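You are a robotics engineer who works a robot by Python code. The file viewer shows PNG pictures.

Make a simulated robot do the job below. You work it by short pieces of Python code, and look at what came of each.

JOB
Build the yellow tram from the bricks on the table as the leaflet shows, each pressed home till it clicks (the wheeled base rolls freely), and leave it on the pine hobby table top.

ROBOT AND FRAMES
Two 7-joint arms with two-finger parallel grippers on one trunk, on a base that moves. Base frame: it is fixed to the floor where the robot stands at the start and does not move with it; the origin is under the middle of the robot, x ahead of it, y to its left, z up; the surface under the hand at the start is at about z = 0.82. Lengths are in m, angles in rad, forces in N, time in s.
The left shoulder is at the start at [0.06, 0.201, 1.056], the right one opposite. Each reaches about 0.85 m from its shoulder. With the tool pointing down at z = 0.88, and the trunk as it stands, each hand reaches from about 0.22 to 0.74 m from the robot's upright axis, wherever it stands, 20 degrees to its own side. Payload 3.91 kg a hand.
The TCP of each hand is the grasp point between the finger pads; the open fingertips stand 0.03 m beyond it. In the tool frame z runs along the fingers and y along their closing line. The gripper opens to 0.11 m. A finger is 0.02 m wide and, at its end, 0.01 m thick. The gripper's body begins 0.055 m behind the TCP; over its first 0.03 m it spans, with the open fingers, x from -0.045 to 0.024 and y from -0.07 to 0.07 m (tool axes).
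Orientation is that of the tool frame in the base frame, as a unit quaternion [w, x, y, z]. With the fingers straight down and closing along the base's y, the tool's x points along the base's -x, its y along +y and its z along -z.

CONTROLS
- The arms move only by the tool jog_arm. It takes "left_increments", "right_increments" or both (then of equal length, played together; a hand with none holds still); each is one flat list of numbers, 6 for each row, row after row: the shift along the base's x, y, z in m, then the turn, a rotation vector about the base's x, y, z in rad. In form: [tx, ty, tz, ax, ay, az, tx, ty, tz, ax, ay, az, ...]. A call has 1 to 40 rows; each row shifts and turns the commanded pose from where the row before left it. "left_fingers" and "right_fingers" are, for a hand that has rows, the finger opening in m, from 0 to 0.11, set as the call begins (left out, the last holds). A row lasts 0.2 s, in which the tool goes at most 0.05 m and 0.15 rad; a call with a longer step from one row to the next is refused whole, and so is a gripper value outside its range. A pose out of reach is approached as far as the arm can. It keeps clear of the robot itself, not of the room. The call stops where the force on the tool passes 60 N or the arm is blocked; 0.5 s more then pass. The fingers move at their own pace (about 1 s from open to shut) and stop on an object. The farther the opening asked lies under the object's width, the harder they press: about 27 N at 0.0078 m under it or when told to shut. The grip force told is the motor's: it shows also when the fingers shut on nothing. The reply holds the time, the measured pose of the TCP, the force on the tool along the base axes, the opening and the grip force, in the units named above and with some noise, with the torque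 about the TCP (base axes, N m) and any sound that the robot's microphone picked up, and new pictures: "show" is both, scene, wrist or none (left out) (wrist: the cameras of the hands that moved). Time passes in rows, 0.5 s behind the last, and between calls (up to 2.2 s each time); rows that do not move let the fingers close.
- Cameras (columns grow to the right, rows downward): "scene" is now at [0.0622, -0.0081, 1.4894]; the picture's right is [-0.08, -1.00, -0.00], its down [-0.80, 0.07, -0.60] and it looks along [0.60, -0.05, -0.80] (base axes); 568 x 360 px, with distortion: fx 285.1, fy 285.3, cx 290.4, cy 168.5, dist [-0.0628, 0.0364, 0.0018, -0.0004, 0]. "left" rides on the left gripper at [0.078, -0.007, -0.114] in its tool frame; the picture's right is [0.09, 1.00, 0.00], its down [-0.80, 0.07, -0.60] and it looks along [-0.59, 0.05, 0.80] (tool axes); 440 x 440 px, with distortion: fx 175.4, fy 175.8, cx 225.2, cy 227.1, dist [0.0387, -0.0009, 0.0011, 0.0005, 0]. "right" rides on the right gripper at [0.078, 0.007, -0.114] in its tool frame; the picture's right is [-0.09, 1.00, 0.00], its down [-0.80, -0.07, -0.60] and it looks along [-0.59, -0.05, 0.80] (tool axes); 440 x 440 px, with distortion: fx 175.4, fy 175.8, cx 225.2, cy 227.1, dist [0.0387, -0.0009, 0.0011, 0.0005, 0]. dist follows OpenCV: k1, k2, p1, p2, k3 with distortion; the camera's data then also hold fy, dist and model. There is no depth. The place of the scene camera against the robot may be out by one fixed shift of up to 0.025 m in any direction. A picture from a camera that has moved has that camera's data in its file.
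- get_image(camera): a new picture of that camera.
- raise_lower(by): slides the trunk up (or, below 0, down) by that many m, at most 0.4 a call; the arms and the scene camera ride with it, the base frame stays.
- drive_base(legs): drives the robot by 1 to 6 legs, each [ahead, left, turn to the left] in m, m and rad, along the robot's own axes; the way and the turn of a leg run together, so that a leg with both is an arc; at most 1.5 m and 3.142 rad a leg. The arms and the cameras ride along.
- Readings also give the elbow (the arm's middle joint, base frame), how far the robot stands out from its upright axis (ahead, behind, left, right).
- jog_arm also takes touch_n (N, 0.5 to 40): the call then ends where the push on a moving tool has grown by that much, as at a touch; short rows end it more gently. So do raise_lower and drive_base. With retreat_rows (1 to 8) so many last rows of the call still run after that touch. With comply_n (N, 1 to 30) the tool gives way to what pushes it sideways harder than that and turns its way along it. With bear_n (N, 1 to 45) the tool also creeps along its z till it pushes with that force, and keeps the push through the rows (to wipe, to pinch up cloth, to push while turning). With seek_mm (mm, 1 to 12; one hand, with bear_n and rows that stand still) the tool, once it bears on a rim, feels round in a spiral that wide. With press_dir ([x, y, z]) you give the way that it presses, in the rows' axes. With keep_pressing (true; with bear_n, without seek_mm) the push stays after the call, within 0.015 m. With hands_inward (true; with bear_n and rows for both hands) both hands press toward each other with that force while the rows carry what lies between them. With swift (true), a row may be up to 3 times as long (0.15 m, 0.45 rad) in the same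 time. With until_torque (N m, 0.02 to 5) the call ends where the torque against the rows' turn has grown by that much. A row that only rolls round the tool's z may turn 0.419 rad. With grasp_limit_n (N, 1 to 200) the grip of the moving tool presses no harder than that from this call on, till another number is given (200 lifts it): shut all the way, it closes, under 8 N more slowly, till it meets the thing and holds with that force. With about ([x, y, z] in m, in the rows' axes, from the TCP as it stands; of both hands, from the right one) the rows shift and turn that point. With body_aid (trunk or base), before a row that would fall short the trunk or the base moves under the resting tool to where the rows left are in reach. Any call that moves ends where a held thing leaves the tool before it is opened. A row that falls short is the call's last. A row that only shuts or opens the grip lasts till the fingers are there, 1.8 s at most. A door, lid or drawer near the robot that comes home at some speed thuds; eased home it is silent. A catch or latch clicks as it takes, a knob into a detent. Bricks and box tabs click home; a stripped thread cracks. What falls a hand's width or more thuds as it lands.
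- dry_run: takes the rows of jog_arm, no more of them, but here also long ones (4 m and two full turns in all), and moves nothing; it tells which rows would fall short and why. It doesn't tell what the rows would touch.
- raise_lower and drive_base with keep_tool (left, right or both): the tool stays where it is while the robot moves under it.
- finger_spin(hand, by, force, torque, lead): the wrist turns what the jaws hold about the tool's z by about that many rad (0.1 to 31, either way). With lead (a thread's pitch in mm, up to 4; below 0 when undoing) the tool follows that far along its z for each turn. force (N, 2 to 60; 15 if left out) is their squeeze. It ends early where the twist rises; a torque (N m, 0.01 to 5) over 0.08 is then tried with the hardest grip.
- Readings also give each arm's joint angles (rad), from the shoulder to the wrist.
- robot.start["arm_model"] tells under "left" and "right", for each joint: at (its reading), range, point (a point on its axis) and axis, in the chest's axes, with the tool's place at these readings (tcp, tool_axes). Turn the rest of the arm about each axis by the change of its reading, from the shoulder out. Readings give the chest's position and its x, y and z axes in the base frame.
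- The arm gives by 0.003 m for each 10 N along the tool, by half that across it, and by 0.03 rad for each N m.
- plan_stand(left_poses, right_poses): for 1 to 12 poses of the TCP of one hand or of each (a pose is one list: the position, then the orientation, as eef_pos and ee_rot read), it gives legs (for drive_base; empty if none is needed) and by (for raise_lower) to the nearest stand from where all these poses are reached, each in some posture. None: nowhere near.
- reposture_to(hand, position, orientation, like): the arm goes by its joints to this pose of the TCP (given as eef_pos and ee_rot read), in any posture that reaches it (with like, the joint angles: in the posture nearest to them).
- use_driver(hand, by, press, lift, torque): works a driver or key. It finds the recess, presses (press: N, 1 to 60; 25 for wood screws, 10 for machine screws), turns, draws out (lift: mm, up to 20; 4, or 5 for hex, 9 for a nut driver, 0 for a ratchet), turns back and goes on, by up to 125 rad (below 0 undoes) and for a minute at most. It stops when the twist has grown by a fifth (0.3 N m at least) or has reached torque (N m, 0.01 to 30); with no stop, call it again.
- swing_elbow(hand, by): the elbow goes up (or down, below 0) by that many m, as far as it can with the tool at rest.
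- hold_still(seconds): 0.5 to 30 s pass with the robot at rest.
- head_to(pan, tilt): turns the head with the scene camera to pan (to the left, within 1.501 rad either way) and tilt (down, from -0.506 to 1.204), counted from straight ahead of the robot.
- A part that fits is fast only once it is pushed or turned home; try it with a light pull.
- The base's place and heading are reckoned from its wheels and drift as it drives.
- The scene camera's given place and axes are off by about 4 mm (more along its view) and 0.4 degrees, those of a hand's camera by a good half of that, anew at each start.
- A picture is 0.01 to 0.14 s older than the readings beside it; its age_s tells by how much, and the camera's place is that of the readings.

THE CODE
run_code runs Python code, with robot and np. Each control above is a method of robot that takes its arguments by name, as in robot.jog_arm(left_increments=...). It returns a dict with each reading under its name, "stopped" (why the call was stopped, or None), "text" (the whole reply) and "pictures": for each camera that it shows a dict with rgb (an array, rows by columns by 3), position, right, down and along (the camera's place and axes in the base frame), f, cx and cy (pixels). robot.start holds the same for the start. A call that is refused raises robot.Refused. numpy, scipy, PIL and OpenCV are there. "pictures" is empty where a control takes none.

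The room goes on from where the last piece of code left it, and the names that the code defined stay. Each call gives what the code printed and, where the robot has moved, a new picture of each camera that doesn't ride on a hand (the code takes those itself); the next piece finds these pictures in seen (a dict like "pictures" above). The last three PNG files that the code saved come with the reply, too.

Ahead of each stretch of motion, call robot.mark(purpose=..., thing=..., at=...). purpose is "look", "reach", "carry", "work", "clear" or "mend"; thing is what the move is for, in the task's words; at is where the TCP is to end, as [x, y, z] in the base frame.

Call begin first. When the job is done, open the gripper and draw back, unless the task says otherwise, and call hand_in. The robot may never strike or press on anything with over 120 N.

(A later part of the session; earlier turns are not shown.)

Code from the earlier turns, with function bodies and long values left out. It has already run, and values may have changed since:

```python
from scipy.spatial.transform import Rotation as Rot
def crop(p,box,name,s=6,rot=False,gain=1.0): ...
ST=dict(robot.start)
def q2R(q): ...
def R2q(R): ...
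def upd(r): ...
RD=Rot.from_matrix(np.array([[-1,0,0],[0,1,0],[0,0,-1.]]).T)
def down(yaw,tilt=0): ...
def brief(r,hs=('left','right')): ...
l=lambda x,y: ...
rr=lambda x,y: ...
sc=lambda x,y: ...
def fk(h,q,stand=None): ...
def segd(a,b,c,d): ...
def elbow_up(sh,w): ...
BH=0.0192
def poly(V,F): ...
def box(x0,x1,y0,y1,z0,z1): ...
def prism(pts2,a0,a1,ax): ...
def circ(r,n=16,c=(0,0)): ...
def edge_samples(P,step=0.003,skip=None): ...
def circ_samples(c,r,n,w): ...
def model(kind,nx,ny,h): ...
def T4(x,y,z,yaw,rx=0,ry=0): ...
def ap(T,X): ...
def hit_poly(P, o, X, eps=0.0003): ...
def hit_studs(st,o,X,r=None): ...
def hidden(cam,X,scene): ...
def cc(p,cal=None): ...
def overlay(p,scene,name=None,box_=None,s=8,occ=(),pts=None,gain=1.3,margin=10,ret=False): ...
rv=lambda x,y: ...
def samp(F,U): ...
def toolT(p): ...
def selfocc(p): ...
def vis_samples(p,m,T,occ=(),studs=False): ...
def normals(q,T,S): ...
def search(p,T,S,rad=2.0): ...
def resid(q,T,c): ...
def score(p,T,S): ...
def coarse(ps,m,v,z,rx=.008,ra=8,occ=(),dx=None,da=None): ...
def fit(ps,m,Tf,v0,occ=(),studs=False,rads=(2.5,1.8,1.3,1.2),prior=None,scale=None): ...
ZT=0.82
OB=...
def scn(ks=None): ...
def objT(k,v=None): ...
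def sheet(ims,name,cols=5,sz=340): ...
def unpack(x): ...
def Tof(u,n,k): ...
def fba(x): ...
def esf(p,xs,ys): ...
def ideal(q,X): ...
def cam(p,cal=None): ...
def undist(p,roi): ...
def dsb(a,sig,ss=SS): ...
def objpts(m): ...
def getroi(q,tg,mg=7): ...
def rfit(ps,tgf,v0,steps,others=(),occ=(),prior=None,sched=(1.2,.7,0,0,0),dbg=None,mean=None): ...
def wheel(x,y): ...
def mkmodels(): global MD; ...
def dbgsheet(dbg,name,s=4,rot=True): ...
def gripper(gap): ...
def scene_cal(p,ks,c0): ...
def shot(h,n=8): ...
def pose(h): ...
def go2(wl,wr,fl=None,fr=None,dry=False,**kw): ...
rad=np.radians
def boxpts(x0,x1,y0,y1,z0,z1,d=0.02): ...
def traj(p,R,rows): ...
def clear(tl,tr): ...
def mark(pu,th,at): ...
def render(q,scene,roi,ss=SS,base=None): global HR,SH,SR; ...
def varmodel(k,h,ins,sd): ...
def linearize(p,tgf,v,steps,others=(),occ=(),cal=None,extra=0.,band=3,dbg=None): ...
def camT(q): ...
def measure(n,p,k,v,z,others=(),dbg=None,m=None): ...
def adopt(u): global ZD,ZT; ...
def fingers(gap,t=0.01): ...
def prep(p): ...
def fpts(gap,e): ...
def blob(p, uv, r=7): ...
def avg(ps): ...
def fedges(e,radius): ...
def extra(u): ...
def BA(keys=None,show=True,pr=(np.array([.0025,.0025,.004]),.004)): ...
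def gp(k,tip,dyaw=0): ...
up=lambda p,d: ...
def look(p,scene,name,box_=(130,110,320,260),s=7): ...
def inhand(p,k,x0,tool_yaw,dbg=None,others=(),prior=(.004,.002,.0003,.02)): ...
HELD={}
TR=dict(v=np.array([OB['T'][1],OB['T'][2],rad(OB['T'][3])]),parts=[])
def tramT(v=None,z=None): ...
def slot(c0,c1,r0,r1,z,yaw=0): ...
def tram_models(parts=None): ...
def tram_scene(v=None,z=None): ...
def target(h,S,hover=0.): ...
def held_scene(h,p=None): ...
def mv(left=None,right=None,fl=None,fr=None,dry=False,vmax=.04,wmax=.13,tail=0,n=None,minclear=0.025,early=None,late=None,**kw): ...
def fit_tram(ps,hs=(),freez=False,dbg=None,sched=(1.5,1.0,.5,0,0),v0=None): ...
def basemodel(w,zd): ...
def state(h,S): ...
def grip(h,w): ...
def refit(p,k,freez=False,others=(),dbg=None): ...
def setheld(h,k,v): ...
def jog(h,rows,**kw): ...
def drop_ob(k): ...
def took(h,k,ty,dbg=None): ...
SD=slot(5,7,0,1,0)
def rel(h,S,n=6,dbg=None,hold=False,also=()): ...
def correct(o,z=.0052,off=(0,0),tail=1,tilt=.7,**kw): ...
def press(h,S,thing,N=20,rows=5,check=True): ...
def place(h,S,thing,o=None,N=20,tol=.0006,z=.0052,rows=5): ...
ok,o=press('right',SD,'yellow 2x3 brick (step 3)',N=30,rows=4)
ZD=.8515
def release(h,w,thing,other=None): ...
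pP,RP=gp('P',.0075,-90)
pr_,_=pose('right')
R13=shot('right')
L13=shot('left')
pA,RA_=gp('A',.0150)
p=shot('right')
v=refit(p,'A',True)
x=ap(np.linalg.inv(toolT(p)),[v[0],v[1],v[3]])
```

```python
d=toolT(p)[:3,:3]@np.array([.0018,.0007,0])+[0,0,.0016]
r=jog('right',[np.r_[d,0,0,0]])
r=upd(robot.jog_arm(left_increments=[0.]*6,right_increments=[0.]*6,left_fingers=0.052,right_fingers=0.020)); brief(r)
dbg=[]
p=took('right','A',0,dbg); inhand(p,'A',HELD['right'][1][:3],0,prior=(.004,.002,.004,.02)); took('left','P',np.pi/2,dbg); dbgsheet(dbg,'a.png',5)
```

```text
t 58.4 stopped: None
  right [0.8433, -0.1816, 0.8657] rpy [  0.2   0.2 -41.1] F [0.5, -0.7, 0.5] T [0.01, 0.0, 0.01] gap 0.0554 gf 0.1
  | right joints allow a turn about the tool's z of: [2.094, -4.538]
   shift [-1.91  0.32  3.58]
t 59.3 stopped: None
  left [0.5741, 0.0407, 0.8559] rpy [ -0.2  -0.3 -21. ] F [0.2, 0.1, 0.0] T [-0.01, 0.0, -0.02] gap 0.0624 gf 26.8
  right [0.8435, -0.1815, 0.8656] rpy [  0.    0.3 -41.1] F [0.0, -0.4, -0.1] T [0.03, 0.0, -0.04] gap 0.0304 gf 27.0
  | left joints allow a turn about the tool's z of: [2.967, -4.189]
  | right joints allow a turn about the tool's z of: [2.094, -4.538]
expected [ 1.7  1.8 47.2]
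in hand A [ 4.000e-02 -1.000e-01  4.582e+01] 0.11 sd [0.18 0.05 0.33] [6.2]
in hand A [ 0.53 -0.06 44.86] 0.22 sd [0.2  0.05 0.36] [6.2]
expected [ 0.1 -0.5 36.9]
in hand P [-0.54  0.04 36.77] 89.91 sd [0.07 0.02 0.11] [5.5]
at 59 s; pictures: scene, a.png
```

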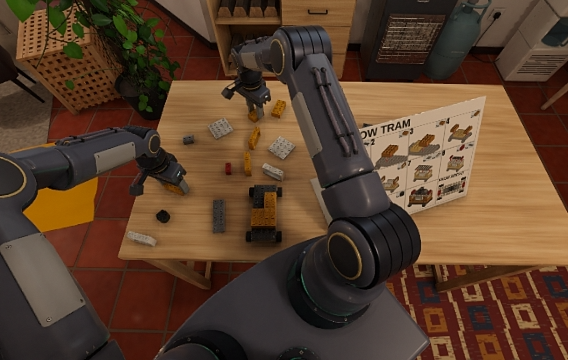

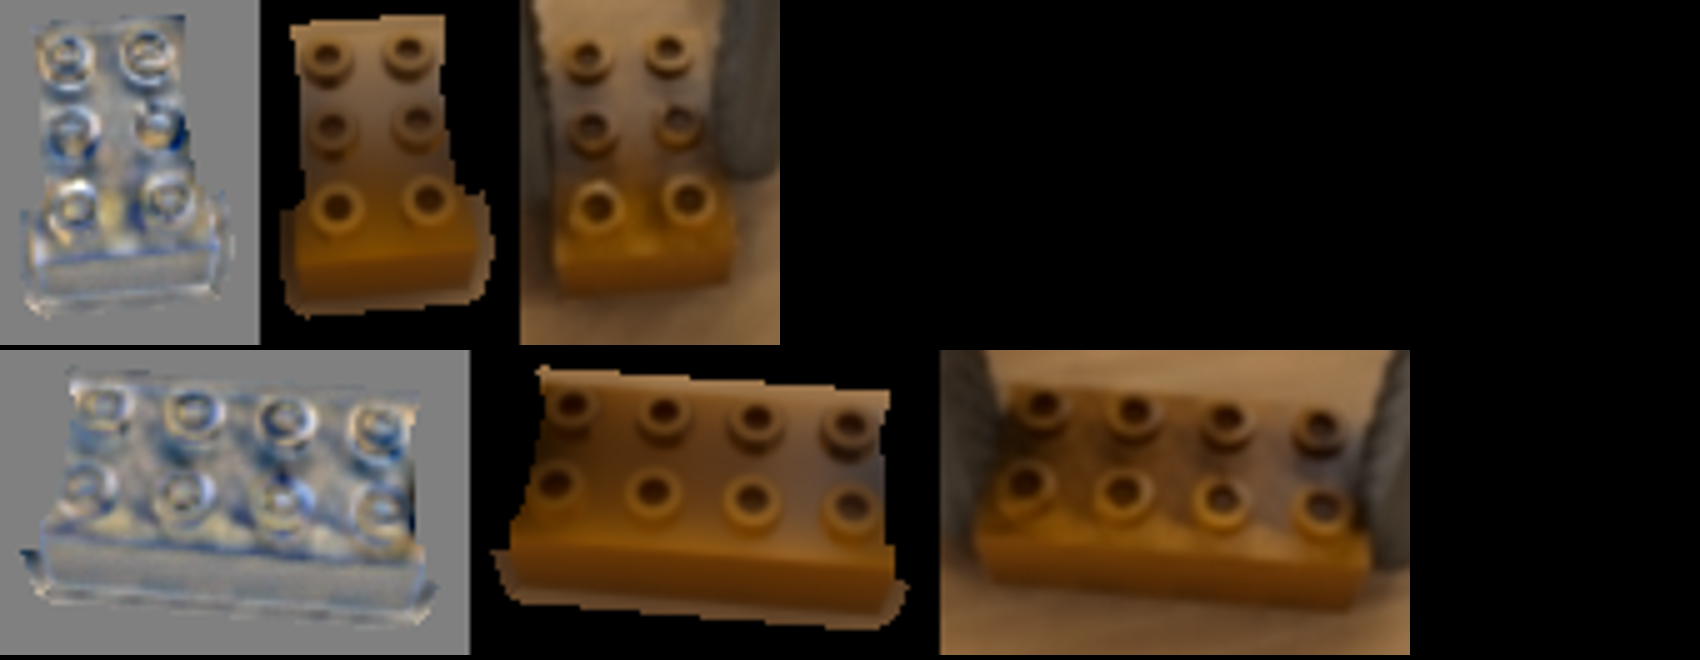

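```python
setheld('right','A',[.0004,0,.0451,rad(.15)])
def took(h,k,ty,dbg=None):
    p=shot(h); x0=ap(np.linalg.inv(toolT(p)),[OB[k][1],OB[k][2],ZT]); print('expected',np.round(x0*1e3,1)); x0[1]=0
    v,T=inhand(p,k,x0,ty,dbg,prior=(.004,.002,.0015,.02)); HELD[h]=(k,v,T); drop_ob(k); return p
_pose=pose
EST={h:None for h in ('left','right')}
_mv=mv
def mv(left=None,right=None,**kw):
    global pose
    def est(h):
        p,R=_pose(h)
        if EST[h] is not None: return EST[h]
        return p,R
    pose=est
    try:
        old=dict(EST)
        real=robot.jog_arm
        r=_mv(left=left,right=right,**kw)
    finally: pose=_pose
    if r is None: return
    for h,w in (('left',left),('right',right)):
        if not w: continue
        p,R=_pose(h); tp=np.array(w[-1][0],float); tR=[x[1] for x in w if x[1] is not None]; tR=tR[-1] if tR else R
        print('   ',h,'reads off by mm',np.round((p-tp)*1e3,1),'deg',np.round(np.degrees((R*tR.inv()).as_rotvec()),2))
        k=.4 if np.linalg.norm(p-tp)<.005 and not r['stopped'] else 1.
        EST[h]=(tp+k*(p-tp),Rot.from_rotvec(k*(R*tR.inv()).as_rotvec())*tR)
    return r
_jog=jog
def jog(h,rows,**kw): EST[h]=None; return _jog(h,rows,**kw)
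SA=slot(5,7,2,3,0); pt,Rt=target('right',SA); pt0=pt+[.004,.004,.015]; pr_,_=pose('right')
mark('carry','yellow 2x3 brick (step 3)',up(pt,.01))
r=mv(right=[(up(pr_,.05)+[-.003,0,0],None),((.70,-.20,.955),down(rad(-20))),(up(pt0,.028)+[.004,0,0],Rt),(pt0,Rt)],tail=2)
dbg=[]; o=rel('right',SA,dbg=dbg); dbgsheet(dbg,'a.png',3)
```

```text
rows 12 leaflet 0.077 hands 0.065 
t 62.4 stopped: None
  right [0.5154, -0.2073, 0.9108] rpy [ 0.1 -0.1 -0.6] F [0.3, 1.1, -0.2] T [0.04, 0.0, -0.03] gap 0.0304 gf 26.7
  | right joints allow a turn about the tool's z of: [3.316, -4.887]
    right at [ 0.5154 -0.2076  0.9108] err mm [-1.2  1.6 -0.8] [ 0.22 -0.25 -0.19] elbow [0.493, -0.3112, 1.4104] q [-0.379, 0.721, -0.23, 2.213, -0.607, 0.342, 1.408]
    arm-leaflet 0.176
    right reads off by mm [-1.2  1.6 -0.8] deg [ 0.22 -0.25 -0.19]
tram shift [ 0.04  0.43 -1.28] [-0.1  -0.19  0.41] [4.9] last [ 0.01  0.02 -0.03  0.12  0.37  0.07]
in hand A [ 0.63  0.06 44.7 ] 0.25 sd [0.14 0.05 0.27] [5.4]
>>> part off its slot (along, across, up) mm [ 2.55  5.35 15.93] deg [ 0.41 -0.66  0.02]
at 62 s; pictures: scene, a.png
```

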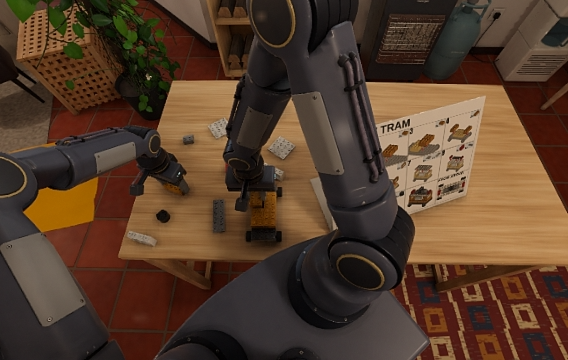

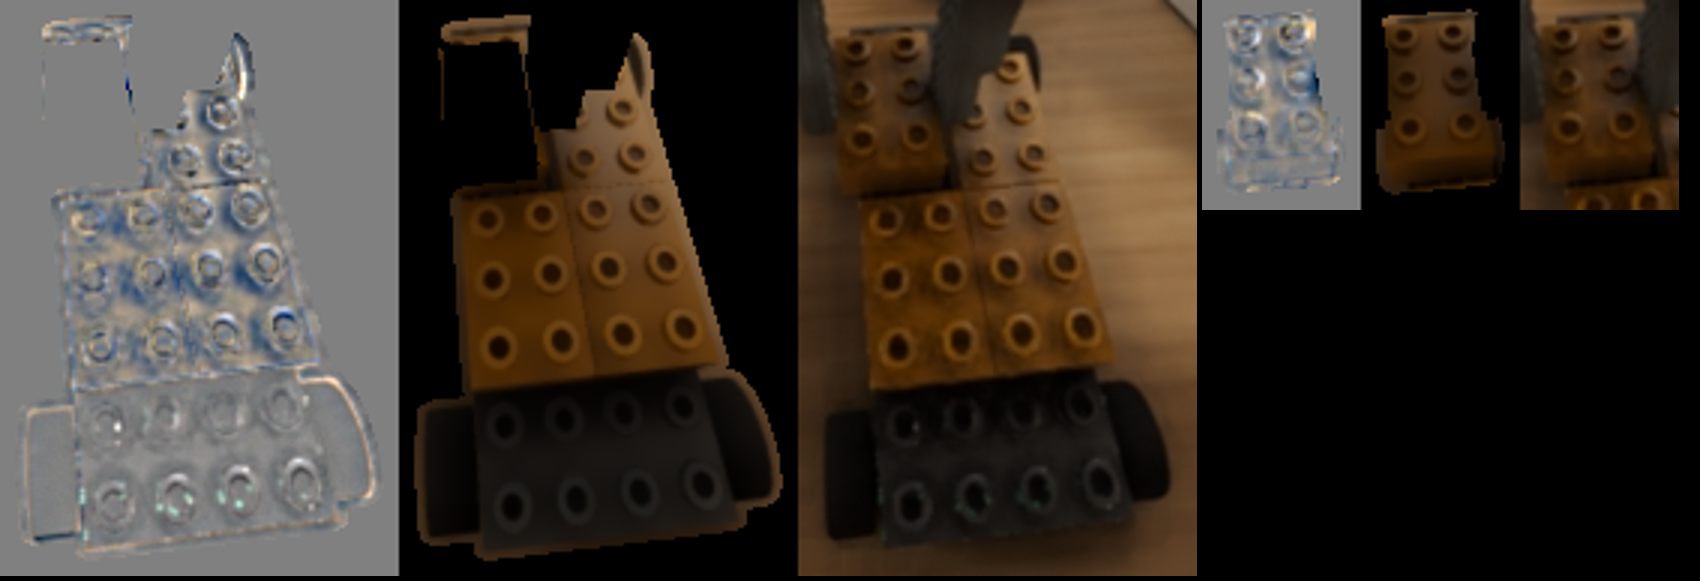

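```python
correct(o,z=.0097,off=(-.0005,-.0003),tilt=.3)
o=rel('right',SA)
crop(o['p'],(165,120,295,250),'b.png',8,rot=True,gain=1.7)
```

```text
t 63.9 stopped: None
  right [0.5135, -0.2112, 0.9059] rpy [ 0.1 -0.1 -0.6] F [0.2, 1.7, 4.5] T [-0.07, 0.02, 0.03] gap 0.0304 gf 26.6
  | right joints allow a turn about the tool's z of: [3.316, -4.887]
   shift [-3.06 -4.46 -4.52]
tram shift [-0.22  0.1  -0.19] [ 0.   -0.15  0.31] [4.9] last [-0.01  0.02  0.04  0.23  0.25  0.  ]
in hand A [ 4.1e-01 -1.0e-02  4.5e+01] 0.28 sd [0.16 0.06 0.3 ] [5.7]
>>> part off its slot (along, across, up) mm [-0.19  0.72  9.93] deg [ 0.38 -0.49  0.05]
at 64 s; pictures: scene, b.png
```

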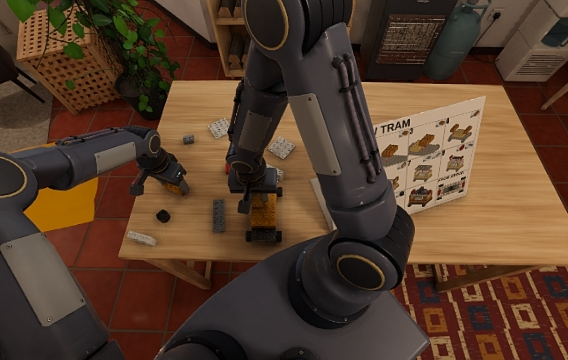

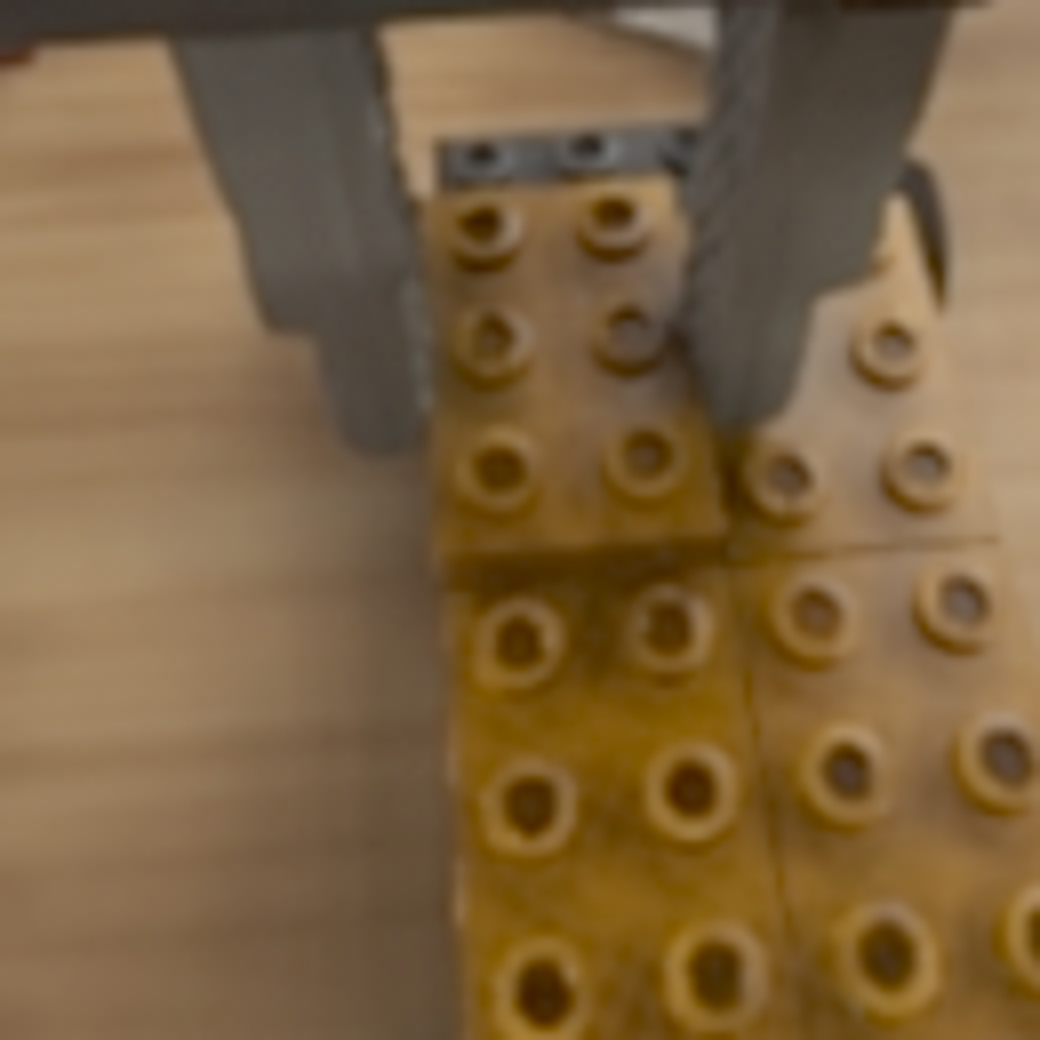

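```python
jog('right',[[0,0,.0019,0,0,0],[0,-.0003,0,0,0,0],[0]*6])
o=rel('right',SA); print(ST['right_wrist_force'])
```

```text
t 64.7 stopped: None
  right [0.5139, -0.2112, 0.9055] rpy [ 0.1 -0.1 -0.6] F [0.1, 0.7, -1.1] T [0.0, 0.01, 0.02] gap 0.0304 gf 27.7
  | right joints allow a turn about the tool's z of: [3.316, -4.887]
   shift [-0.79 -0.91  0.34]
tram shift [-0.7  -0.23 -0.1 ] [ 0.1  -0.19  0.13] [4.8] last [-0.02  0.03  0.01  0.42  0.46  0.57]
in hand A [5.100e-01 2.000e-02 4.484e+01] 0.24 sd [0.16 0.06 0.31] [5.5]
>>> part off its slot (along, across, up) mm [-0.39  0.04 10.33] deg [ 0.39 -0.27 -0.06]
[0.1, 0.7, -1.1]
at 65 s; pictures: scene
```

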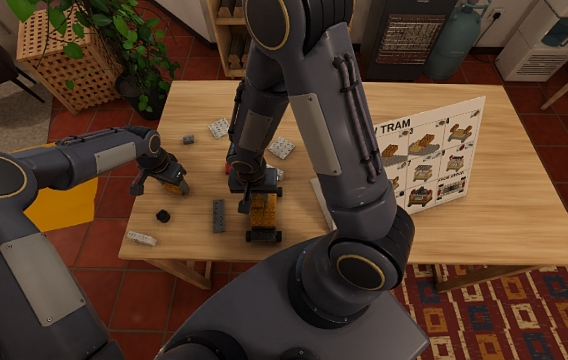

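```python
r=jog('right',[[0]*6]*2,right_fingers=.037)
def loose(h,mk,S,z0=.004,dbg=None,tilt=True):
    """a part lying on the tram, against its slot"""
    p=shot(h); tm=tram_models(); c=(tramT()@S)[:3,3]; m=MD[mk]
    def Wf(v): return T4(*(c+v[:3]),0)@T4(0,0,0,v[3],v[4],v[5])@T4(*(-c),0)@tramT()
    E=lambda w:T4(S[0,3]+w[0],S[1,3]+w[1],S[2,3]+w[2],w[3],w[4],w[5])@np.diag([1,1,1,1.])@np.block([[S[:3,:3],np.zeros((3,1))],[np.zeros((1,3)),np.ones((1,1))]])
    w=np.array([0,0,z0,0,0,0]); v=np.zeros(6)
    for it in range(2):
        v,inf=rfit([p],lambda v:[(mm,Wf(v)@T) for mm,T in tm],v,[3e-4,3e-4,5e-4,.004,.008,.006],prior=[.01,.01,.002,.1,.004,.004],mean=np.zeros(6),others=[(m,Wf(v)@E(w))],sched=(2,1.2,.7,0,0) if it==0 else (0,0),dbg=dbg if it else None)
        W=Wf(v)
        w,i2=rfit([p],lambda w:[(m,W@E(w))],w,[3e-4,3e-4,5e-4,.008,.015,.012],prior=[.003,.003,.003,.05,.03 if tilt else .002,.03 if tilt else .002],mean=[0,0,z0,0,0,0],others=[(mm,W@T) for mm,T in tm],sched=(1.5,.8,0,0) if it==0 else (0,0),dbg=dbg if it else None)
    TR['v']=np.array([W[0,3],W[1,3],np.arctan2(W[1,0],W[0,0])])
    print('>>> loose part off its slot mm',np.round(w[:3]*1e3,2),'yaw,roll,pitch',np.round(np.degrees(w[3:]),2),inf['rms'],i2['rms'],'tram shift',np.round(v[:3]*1e3,2))
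    return dict(p=p,W=W,w=w,B=W@E(w),h=h)
dbg=[]; o=loose('right','b23',SA,dbg=dbg); dbgsheet(dbg,'a.png',3)
crop(o['p'],(165,120,295,250),'b.png',8,rot=True,gain=1.7)
```

```text
t 65.7 stopped: None
  right [0.5141, -0.2112, 0.9055] rpy [-0.1 -0.1 -0.6] F [-1.2, -0.2, -0.2] T [-0.01, -0.03, -0.02] gap 0.0364 gf 0.0
  | right joints allow a turn about the tool's z of: [3.316, -4.887]
   shift [ 0.32  0.12 -0.75]
>>> loose part off its slot mm [-0.61  0.23  4.72] yaw,roll,pitch [0.45 1.39 0.96] [4.8] [5.6] tram shift [ 0.39 -0.18 -0.55]
at 66 s; pictures: scene, a.png, b.png
```

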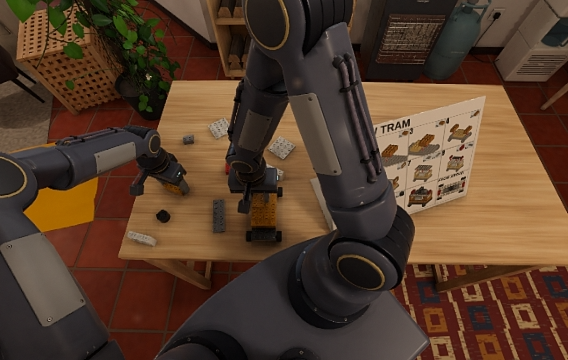

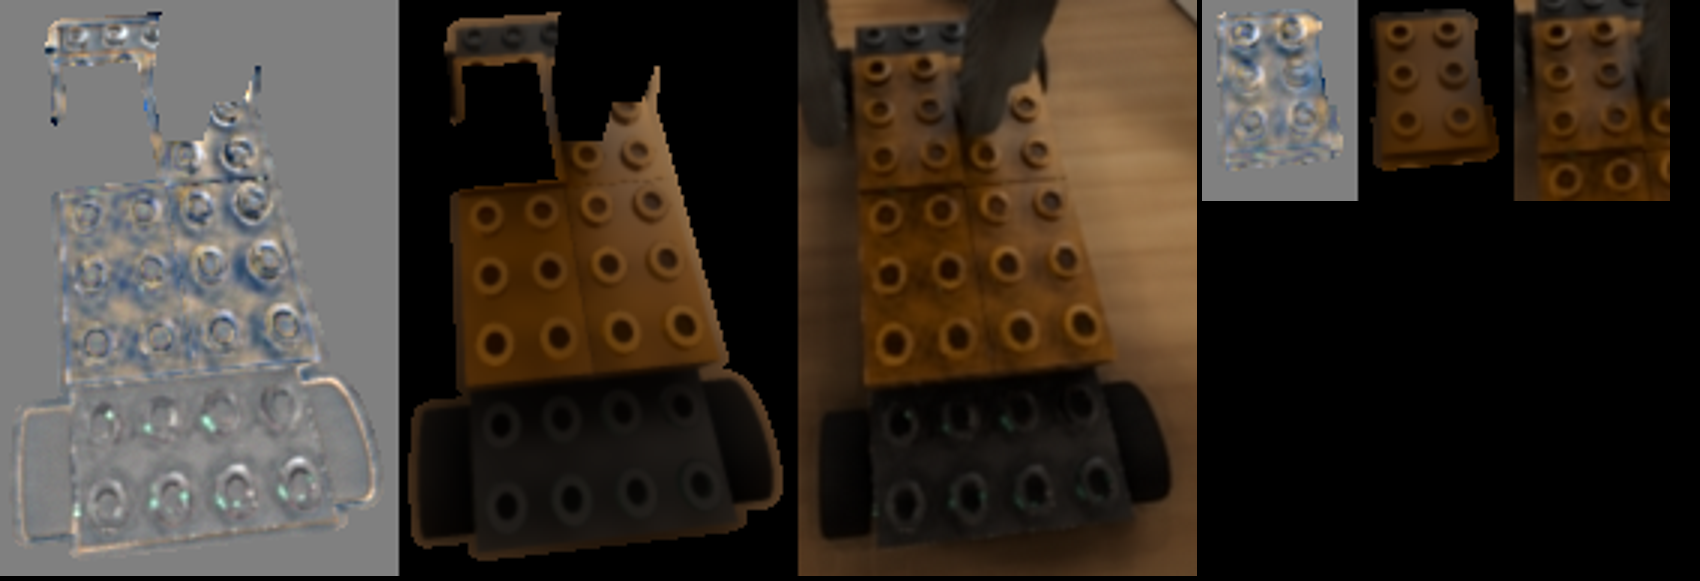

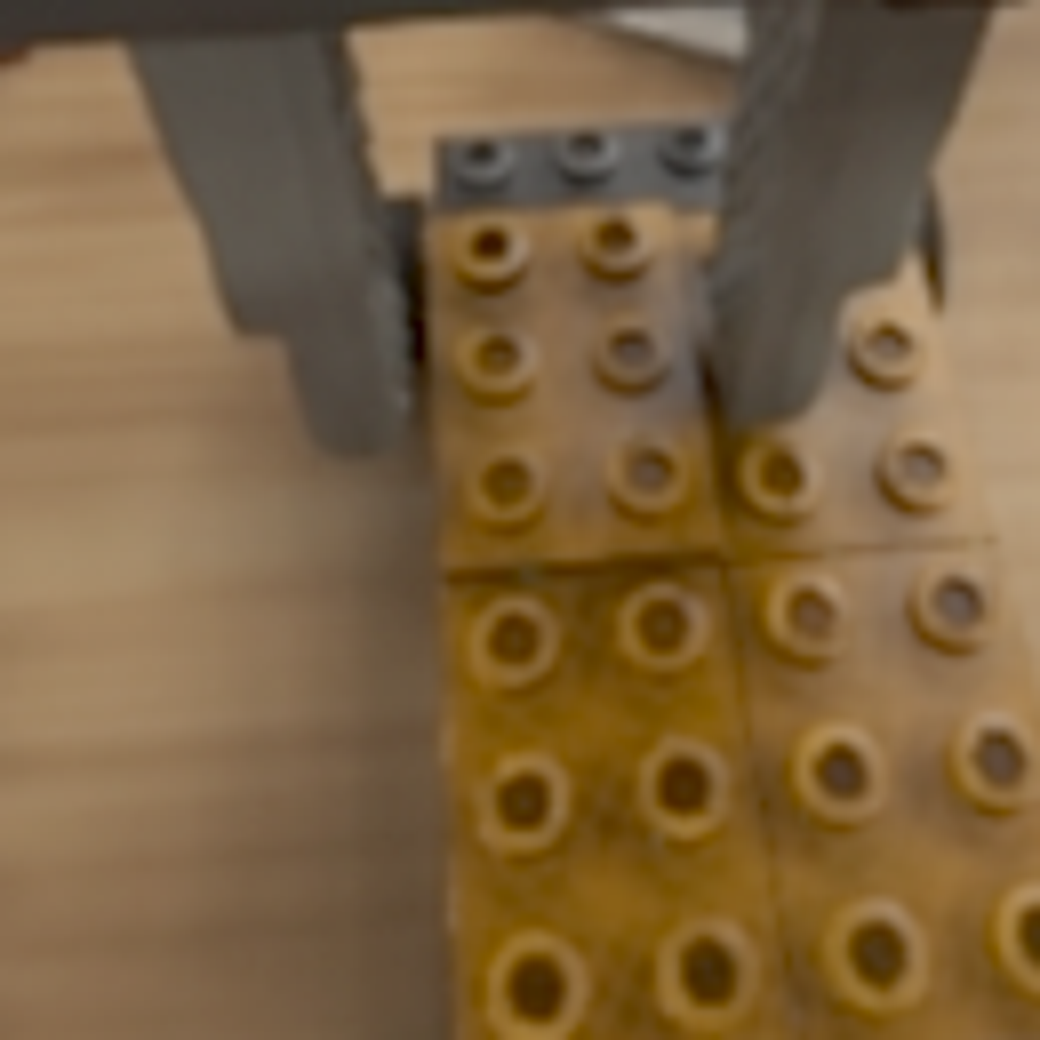

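```python
mark('work','yellow 2x3 brick (step 3)',pose('right')[0])
r=jog('right',[[0,0,.0075,0,0,0]])
r=jog('right',[[0]*6],right_fingers=.008)
r=jog('right',[[0]*6]*6,bear_n=32)
dbg=[]; o=loose('right','b23',SA,z0=0,dbg=dbg); dbgsheet(dbg,'a.png',3)
crop(o['p'],(165,120,295,250),'b.png',8,rot=True,gain=1.7)
```

```text
t 66.4 stopped: None
  right [0.5134, -0.2116, 0.9131] rpy [-0.1 -0.1 -0.6] F [-0.3, -0.1, -0.5] T [0.01, 0.0, 0.01] gap 0.0364 gf 0.0
  | right joints allow a turn about the tool's z of: [3.316, -4.887]
   shift [2.17 0.18 9.09]
t 67.1 stopped: None
  right [0.5133, -0.2121, 0.9135] rpy [-0.2 -0.1 -0.6] F [-0.3, 0.2, -0.5] T [0.02, -0.01, 0.03] gap 0.0091 gf 0.1
  | right joints allow a turn about the tool's z of: [3.316, -4.887]
   shift [-0.06 -0.51 -0.14]
t 68.5 stopped: None
  right [0.5129, -0.211, 0.9044] rpy [ 0.  -0.2 -0.6] F [0.4, -3.2, 34.7] T [-0.1, -0.04, 0.0] gap 0.0091 gf 0.4
  | right joints allow a turn about the tool's z of: [3.316, -5.061]
  | heard: click
   shift [-1.85  0.7  -9.16]
>>> loose part off its slot mm [ 1.77  1.4  -3.89] yaw,roll,pitch [2.24 1.94 0.47] [5.0] [4.9] tram shift [-0.18 -0.17  0.18]
at 69 s; pictures: scene, a.png, b.png
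```

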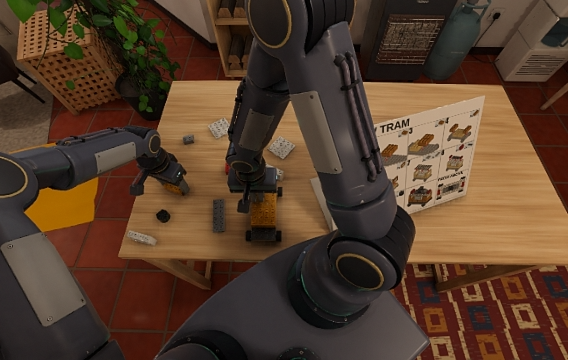

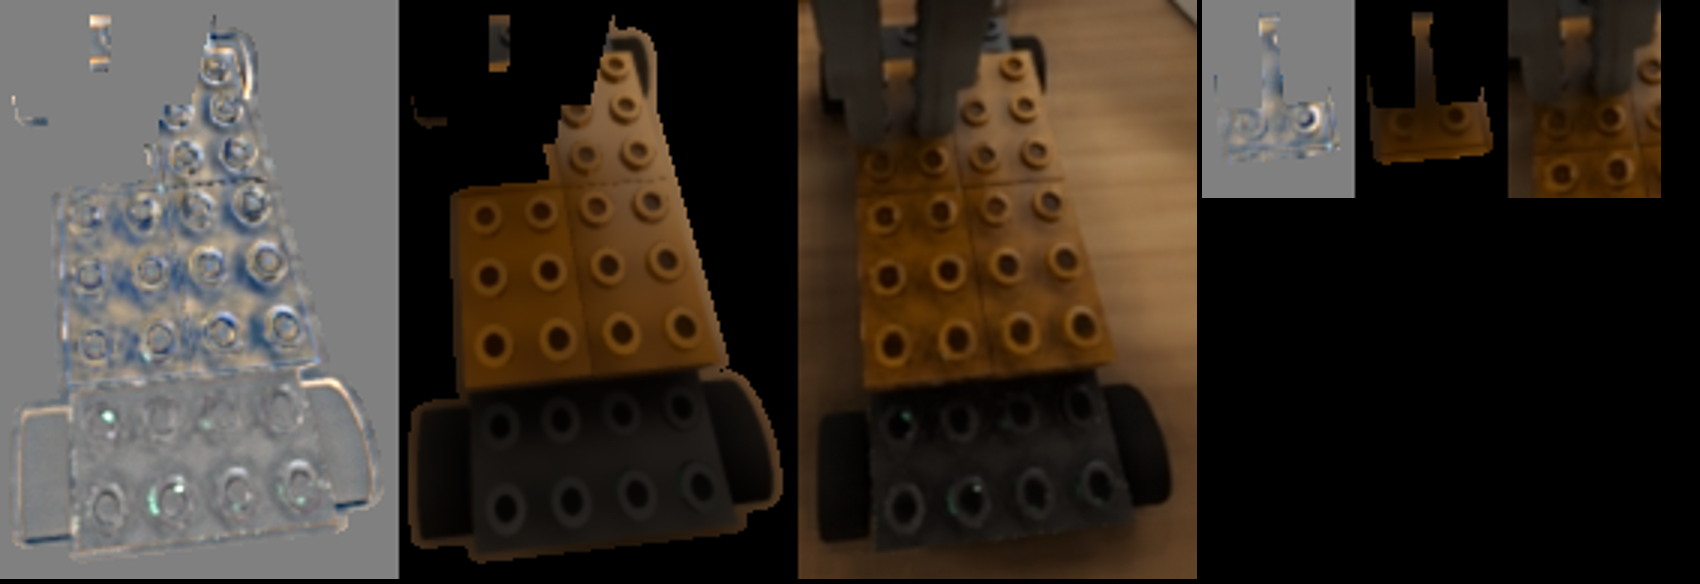

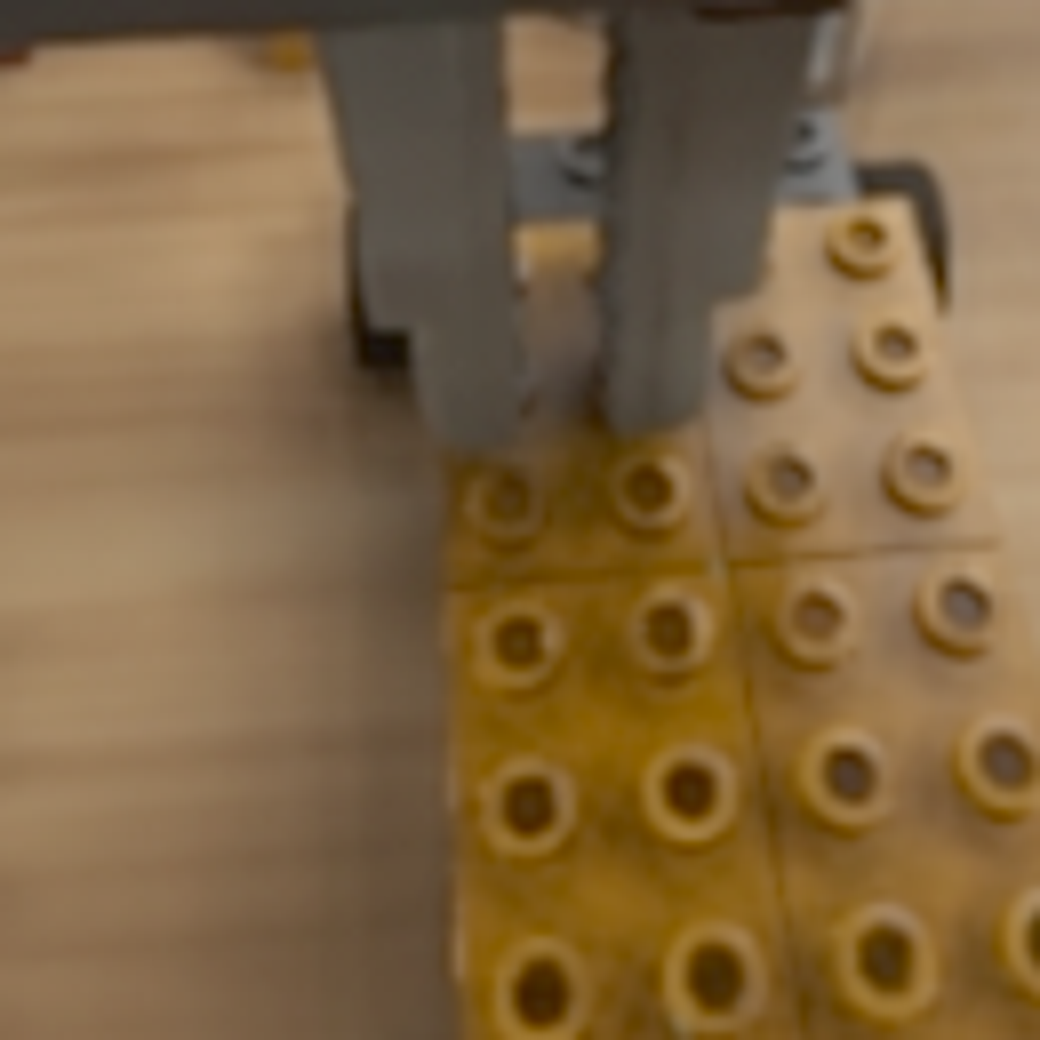

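```python
TR['parts'].append(('b23',SA)); HELD.pop('right')
def liftoff(h,thing,d=.012):
    F=max(ST[h+'_wrist_force'][2],0)*.0003; mark('clear',thing,up(pose(h)[0],d))
    return jog(h,[[0,0,F+d,0,0,0]])
liftoff('right','yellow 2x3 brick (step 3)',.02)
SP=slot(0,1,0,3,0,-np.pi/2); pt,Rt=target('left',SP); print(pt,np.degrees((Rt*RD.inv()).as_rotvec()))
if abs((Rt*RD.inv()).as_rotvec()[2])>1: SP=slot(0,1,0,3,0,np.pi/2); pt,Rt=target('left',SP); print(pt,np.degrees((Rt*RD.inv()).as_rotvec()))
pt0=pt+[-.005,0,.011]; pB,RB_=gp('B',.0075,90); pl_,_=pose('left'); pr_,_=pose('right')
mark('carry','yellow 2x4 brick (step 4)',pt)
r=mv(left=[(up(pl_,.05),None),((.47,-.12,.95),down(rad(-8))),(up(pt0,.03)+[-.002,.004,0],Rt),(pt0,Rt)],right=[(pr_+[.02,0,.025],None),((.72,-.235,.95),down(rad(40))),(up(pB,.04),RB_)],fr=.088,tail=2,late='left',delay=2)
dbg=[]; o=rel('left',SP,dbg=dbg); dbgsheet(dbg,'a.png',3)
p=shot('right'); refit(p,'B')
```

```text
t 69.2 stopped: None
  right [0.5138, -0.2104, 0.9256] rpy [-0.1 -0.1 -0.3] F [-0.8, 0.0, -0.1] T [0.02, -0.01, -0.01] gap 0.0089 gf 0.0
  | right joints allow a turn about the tool's z of: [3.316, -4.887]
   shift [ 1.22  0.19 21.26]
[ 0.42400359 -0.22858417  0.88827475] [-1.10011244e-14  3.24495210e-17  1.79661995e+02]
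[ 0.42293069 -0.22865038  0.88827475] [ 2.06968113e-17  7.01668895e-15 -3.38004579e-01]
rows 14 leaflet 0.068 hands 0.072 
t 73.3 stopped: None
  left [0.4186, -0.2271, 0.8994] rpy [ 0.3 -0.1 -0.8] F [0.1, 0.1, -0.6] T [0.03, -0.02, 0.03] gap 0.0624 gf 26.4
  right [0.8715, -0.2603, 0.8957] rpy [-0.1  0.5 70.7] F [-0.5, 0.6, 0.6] T [-0.01, 0.04, -0.01] gap 0.0883 gf 0.1
  | left joints allow a turn about the tool's z of: [4.363, -3.491]
  | right joints allow a turn about the tool's z of: [4.189, -2.443]
    left at [ 0.4179 -0.2282  0.8989] err mm [-0.1  0.5 -0.4] [ 0.18 -0.1  -0.36] elbow [0.3256, -0.1086, 1.3784] q [-0.866, 1.044, 0.093, 1.981, -0.66, 0.494, 0.935]
    right at [ 0.8715 -0.263   0.8963] err mm [-0.2 -1.8 -0.5] [-0.42  0.11 -0.25] elbow [0.6396, -0.4086, 1.2494] q [0.436, 1.079, 0.241, 0.963, -0.632, 1.08, -0.654]
    arm-leaflet 0.141
    left reads off by mm [-0.1  0.5 -0.4] deg [ 0.18 -0.1  -0.36]
    right reads off by mm [-0.2 -1.8 -0.5] deg [-0.42  0.11 -0.25]
tram shift [ 0.16 -0.11 -0.53] [ 0.14 -0.16  0.01] [4.5] last [ 0.04  0.01 -0.04 -0.5  -0.12 -0.89]
in hand P [-0.26 -0.   36.38] 89.91 sd [0.08 0.03 0.13] [4.9]
>>> part off its slot (along, across, up) mm [-5.45  0.59 11.5 ] deg [ 0.34 -0.1  -0.51]
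B [ 0.872  -0.2615] -19.51 [] moved [ 0.26 -0.28] [3.8]
at 73 s; pictures: scene, a.png
```

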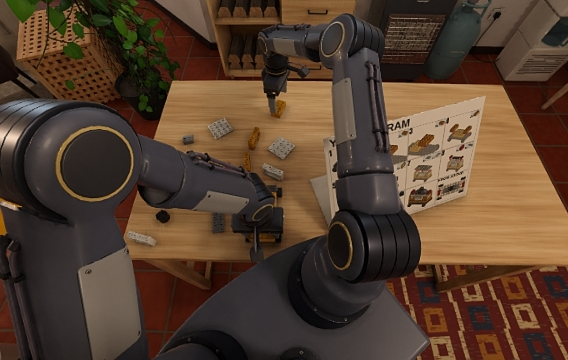

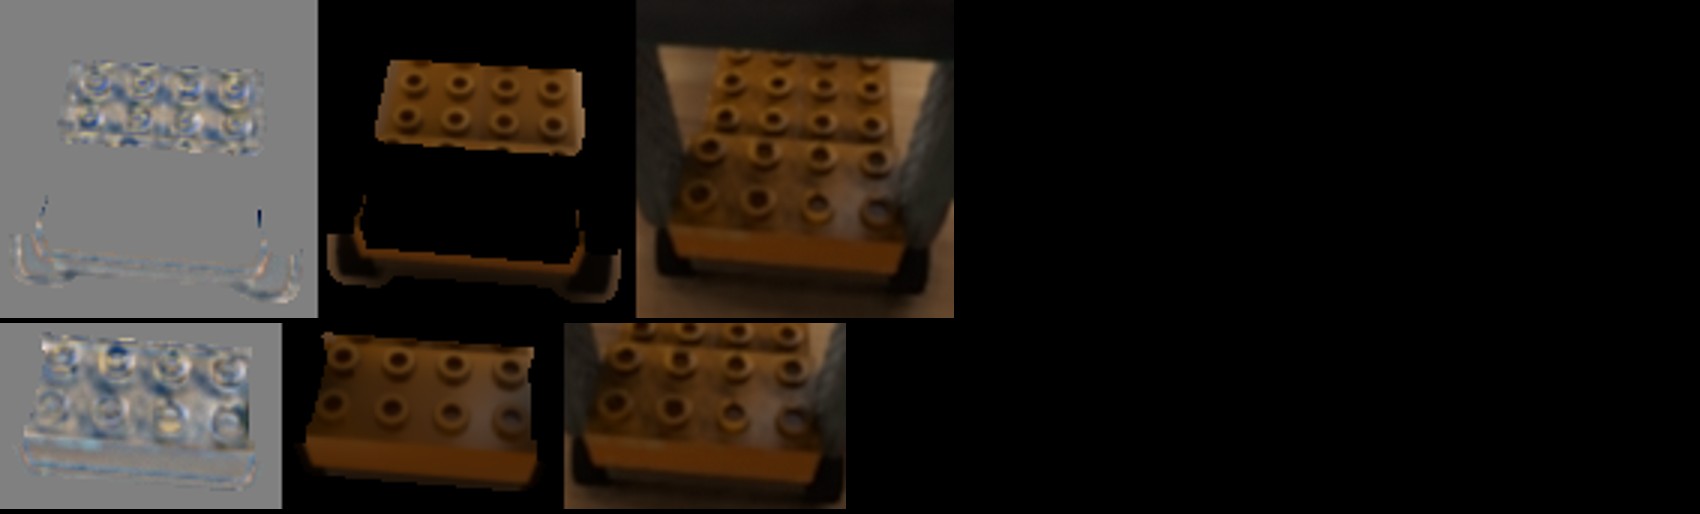

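```python
def place(h,S,thing,o,N=32,tol=.0007,z=.0065,off=(0,0),rows=6,tilt=.3):
    correct(o,z,off,tilt=tilt); o=rel(h,S)
    if np.linalg.norm(o['e'][:2])>tol or abs(o['a'][2])>rad(.9):
        if np.linalg.norm(o['e'][:2])>.003: print('TOO FAR'); return False,o
        correct(o,max(o['e'][2],.006),np.array(off)*.5,tilt=0); o=rel(h,S)
        if np.linalg.norm(o['e'][:2])>.0009: print('STILL OFF'); return False,o
    return press(h,S,thing,N,rows)
ok,o=place('left',SP,'yellow 2x4 brick (step 4)',o,N=34,off=(.0006,0)); print(ok)
crop(o['p'],(150,120,310,260),'b.png',7,rot=True,gain=1.7)
```

```text
t 74.1 stopped: None
  left [0.4237, -0.2284, 0.8949] rpy [ 0.3  0.1 -0.2] F [0.4, 0.1, -0.9] T [0.0, 0.0, 0.01] gap 0.0624 gf 27.0
  | left joints allow a turn about the tool's z of: [4.363, -3.491]
   shift [ 5.24 -1.43 -5.82]
tram shift [-0.32  0.31 -1.56] [-0.1  -0.13  0.01] [4.5] last [-0.    0.01  0.01 -0.08  0.24  0.11]
in hand P [-0.28 -0.   36.46] 89.95 sd [0.08 0.03 0.13] [4.9]
>>> part off its slot (along, across, up) mm [ 0.04 -1.23  6.73] deg [0.28 0.06 0.09]
t 74.7 stopped: None
  left [0.424, -0.2282, 0.8956] rpy [ 0.3  0.  -0.2] F [0.1, 0.4, -0.6] T [0.02, 0.01, -0.01] gap 0.0624 gf 27.4
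  | left joints allow a turn about the tool's z of: [4.363, -3.491]
   shift [ 0.84 -0.66  2.14]
tram shift [ 0.66 -1.19  0.28] [ 0.25 -0.05  0.03] [4.4] last [ 0.06 -0.03 -0.06  0.11 -0.75 -0.4 ]
in hand P [-0.29  0.   36.49] 89.94 sd [0.07 0.03 0.13] [4.7]
>>> part off its slot (along, across, up) mm [ 0.24 -0.68  6.99] deg [ 0.2   0.   -0.06]
t 76.1 stopped: None
  left [0.4267, -0.2288, 0.8879] rpy [ 0.3 -0.5 -0.2] F [-1.0, 2.9, 33.2] T [-0.02, 0.0, 0.01] gap 0.0624 gf 26.4
  | left joints allow a turn about the tool's z of: [4.363, -3.491]
  | heard: click
   shift [ 1.99  1.93 -6.32]
tram shift [ 0.65  1.18 -2.  ] [-0.05  0.11 -0.38] [8.1] last [-0.03  0.03  0.03 -0.24 -0.38  0.52]
in hand P [-0.38  0.08 36.45] 90.11 sd [0.08 0.03 0.13] [4.6]
>>> part off its slot (along, across, up) mm [1.92 0.2  2.99] deg [0.07 0.06 0.15]
True
at 76 s; pictures: scene, b.png
```

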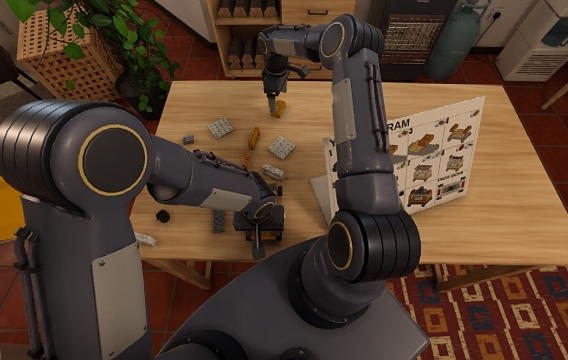

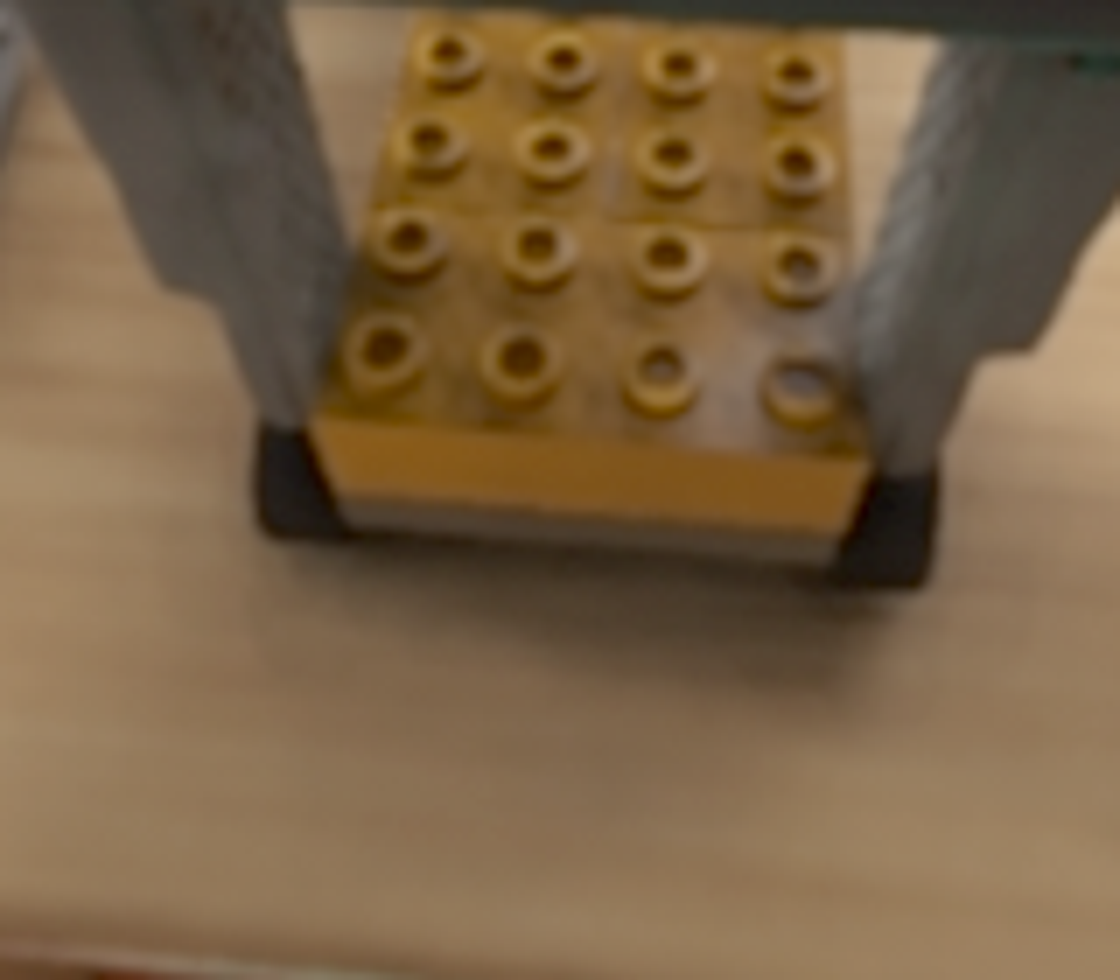

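```python
TR['parts'].append(('b24',SP)); HELD.pop('left')
MD['base']=basemodel([.0641,.0142,.0398,.0135,.0092],.852)
def track(h,p=None,dbg=None,others=()):
    p=p or shot(h); tm=tram_models(); v0=np.r_[TR['v'],ZD]
    v,inf=rfit([p],lambda v:[(m,tramT(v,v[3])@T) for m,T in tm],v0,[4e-4,4e-4,.004,5e-4],prior=[.01,.01,.1,.0015],others=others,dbg=dbg,sched=(3,2.5,2,1.2,.7,0,0))
    print('tram',np.round(v[:2],4),round(np.degrees(v[2]),2),np.round(v[3],4),'moved',np.round((v-v0)[:2]*1e3,2),inf['rms'],np.round(inf['last']*1e3,2)); TR['v']=v[:3].copy(); return v
track('left',o['p'])
release('left',.086,'yellow 2x4 brick (step 4)'); EST['left']=None
pB,RB_=gp('B',.0075,90); pR,RR_=gp('R',.020,-90); pl_,_=pose('left'); print(OB['R'])
mark('reach','yellow 2x4 brick and white window',pB)
r=mv(left=[(up(pl_,.045),None),((.425,-.06,.945),down(rad(-8))),(up(pR,.045),RR_)],right=[(pB,RB_)],tail=0,early='right')
r=upd(robot.jog_arm(right_increments=[0.]*6,right_fingers=0.052)); brief(r,['right'])
took('right','B',-np.pi/2)
p=shot('left'); dbg=[]; refit(p,'R',True); refit(p,'R',dbg=dbg); refit(p,'Q'); dbgsheet(dbg,'a.png',5); look(p,scn('R'),'b.png',s=5)
```

```text
tram [ 0.4899 -0.2288] -0.4 0.85 moved [ 1.26 -0.15] [8.2] [ 0.07  0.02  0.52 -0.2 ]
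t 76.9 stopped: None
  left [0.4232, -0.2279, 0.8864] rpy [ 0.2  0.  -0.2] F [0.3, -0.6, 0.6] T [0.01, 0.02, 0.0] gap 0.0857 gf 0.1
  | left joints allow a turn about the tool's z of: [4.363, -3.491]
['win', np.float64(0.41436669234507756), np.float64(0.09574220129426546), np.float64(76.0579515879361)]
rows 11 leaflet 0.085 hands 0.312 
t 80.1 stopped: None
  left [0.415, 0.0957, 0.9152] rpy [ -0.2  -0.4 -13.9] F [0.5, 0.0, -1.0] T [-0.01, 0.02, 0.03] gap 0.0857 gf 0.1
  right [0.8722, -0.2614, 0.8553] rpy [ 0.3 -0.  70.6] F [0.2, 0.6, -0.4] T [0.01, -0.01, -0.02] gap 0.0883 gf 0.0
  | left joints allow a turn about the tool's z of: [3.142, -4.712]
  | right joints allow a turn about the tool's z of: [4.189, -2.443]
    left at [0.4153 0.0947 0.9153] err mm [ 1.  -1.1  0.9] [-0.2  -0.18  0.05] elbow [0.226, 0.1139, 1.3679] q [0.038, 0.768, 0.124, 1.901, -0.77, 0.641, -0.143]
    right at [ 0.8717 -0.2619  0.8966] err mm [-0.3 -0.4 39.8] [-0.17  0.05  0.29] elbow [0.6454, -0.4057, 1.2237] q [0.456, 1.157, 0.229, 0.929, -0.635, 1.025, -0.667]
    arm-leaflet 0.123
    left reads off by mm [ 1.  -1.1  0.9] deg [-0.2  -0.18  0.05]
    right reads off by mm [ 1.4 -0.3  1.1] deg [0.1  0.25 0.15]
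t 81.1 stopped: None
  right [0.8708, -0.2608, 0.8563] rpy [ 0.3 -0.  70.6] F [0.0, -0.4, 0.1] T [0.0, 0.03, 0.01] gap 0.0625 gf 27.6
  | right joints allow a turn about the tool's z of: [4.189, -2.443]
expected [-0.1 -0.4 37.3]
in hand B [-5.000e-01  3.000e-02  3.672e+01] -90.01 sd [0.11 0.03 0.19] [4.9]
R [0.416 0.096] 75.56 [0.82] moved [1.58 0.24] [5.7]
R [0.4162 0.0959] 75.56 [] moved [1.81 0.19] [5.8]
Q [0.4839 0.0525] -7.63 [] moved [-0.    3.59] [13.2]
at 81 s; pictures: scene, a.png, b.png
```

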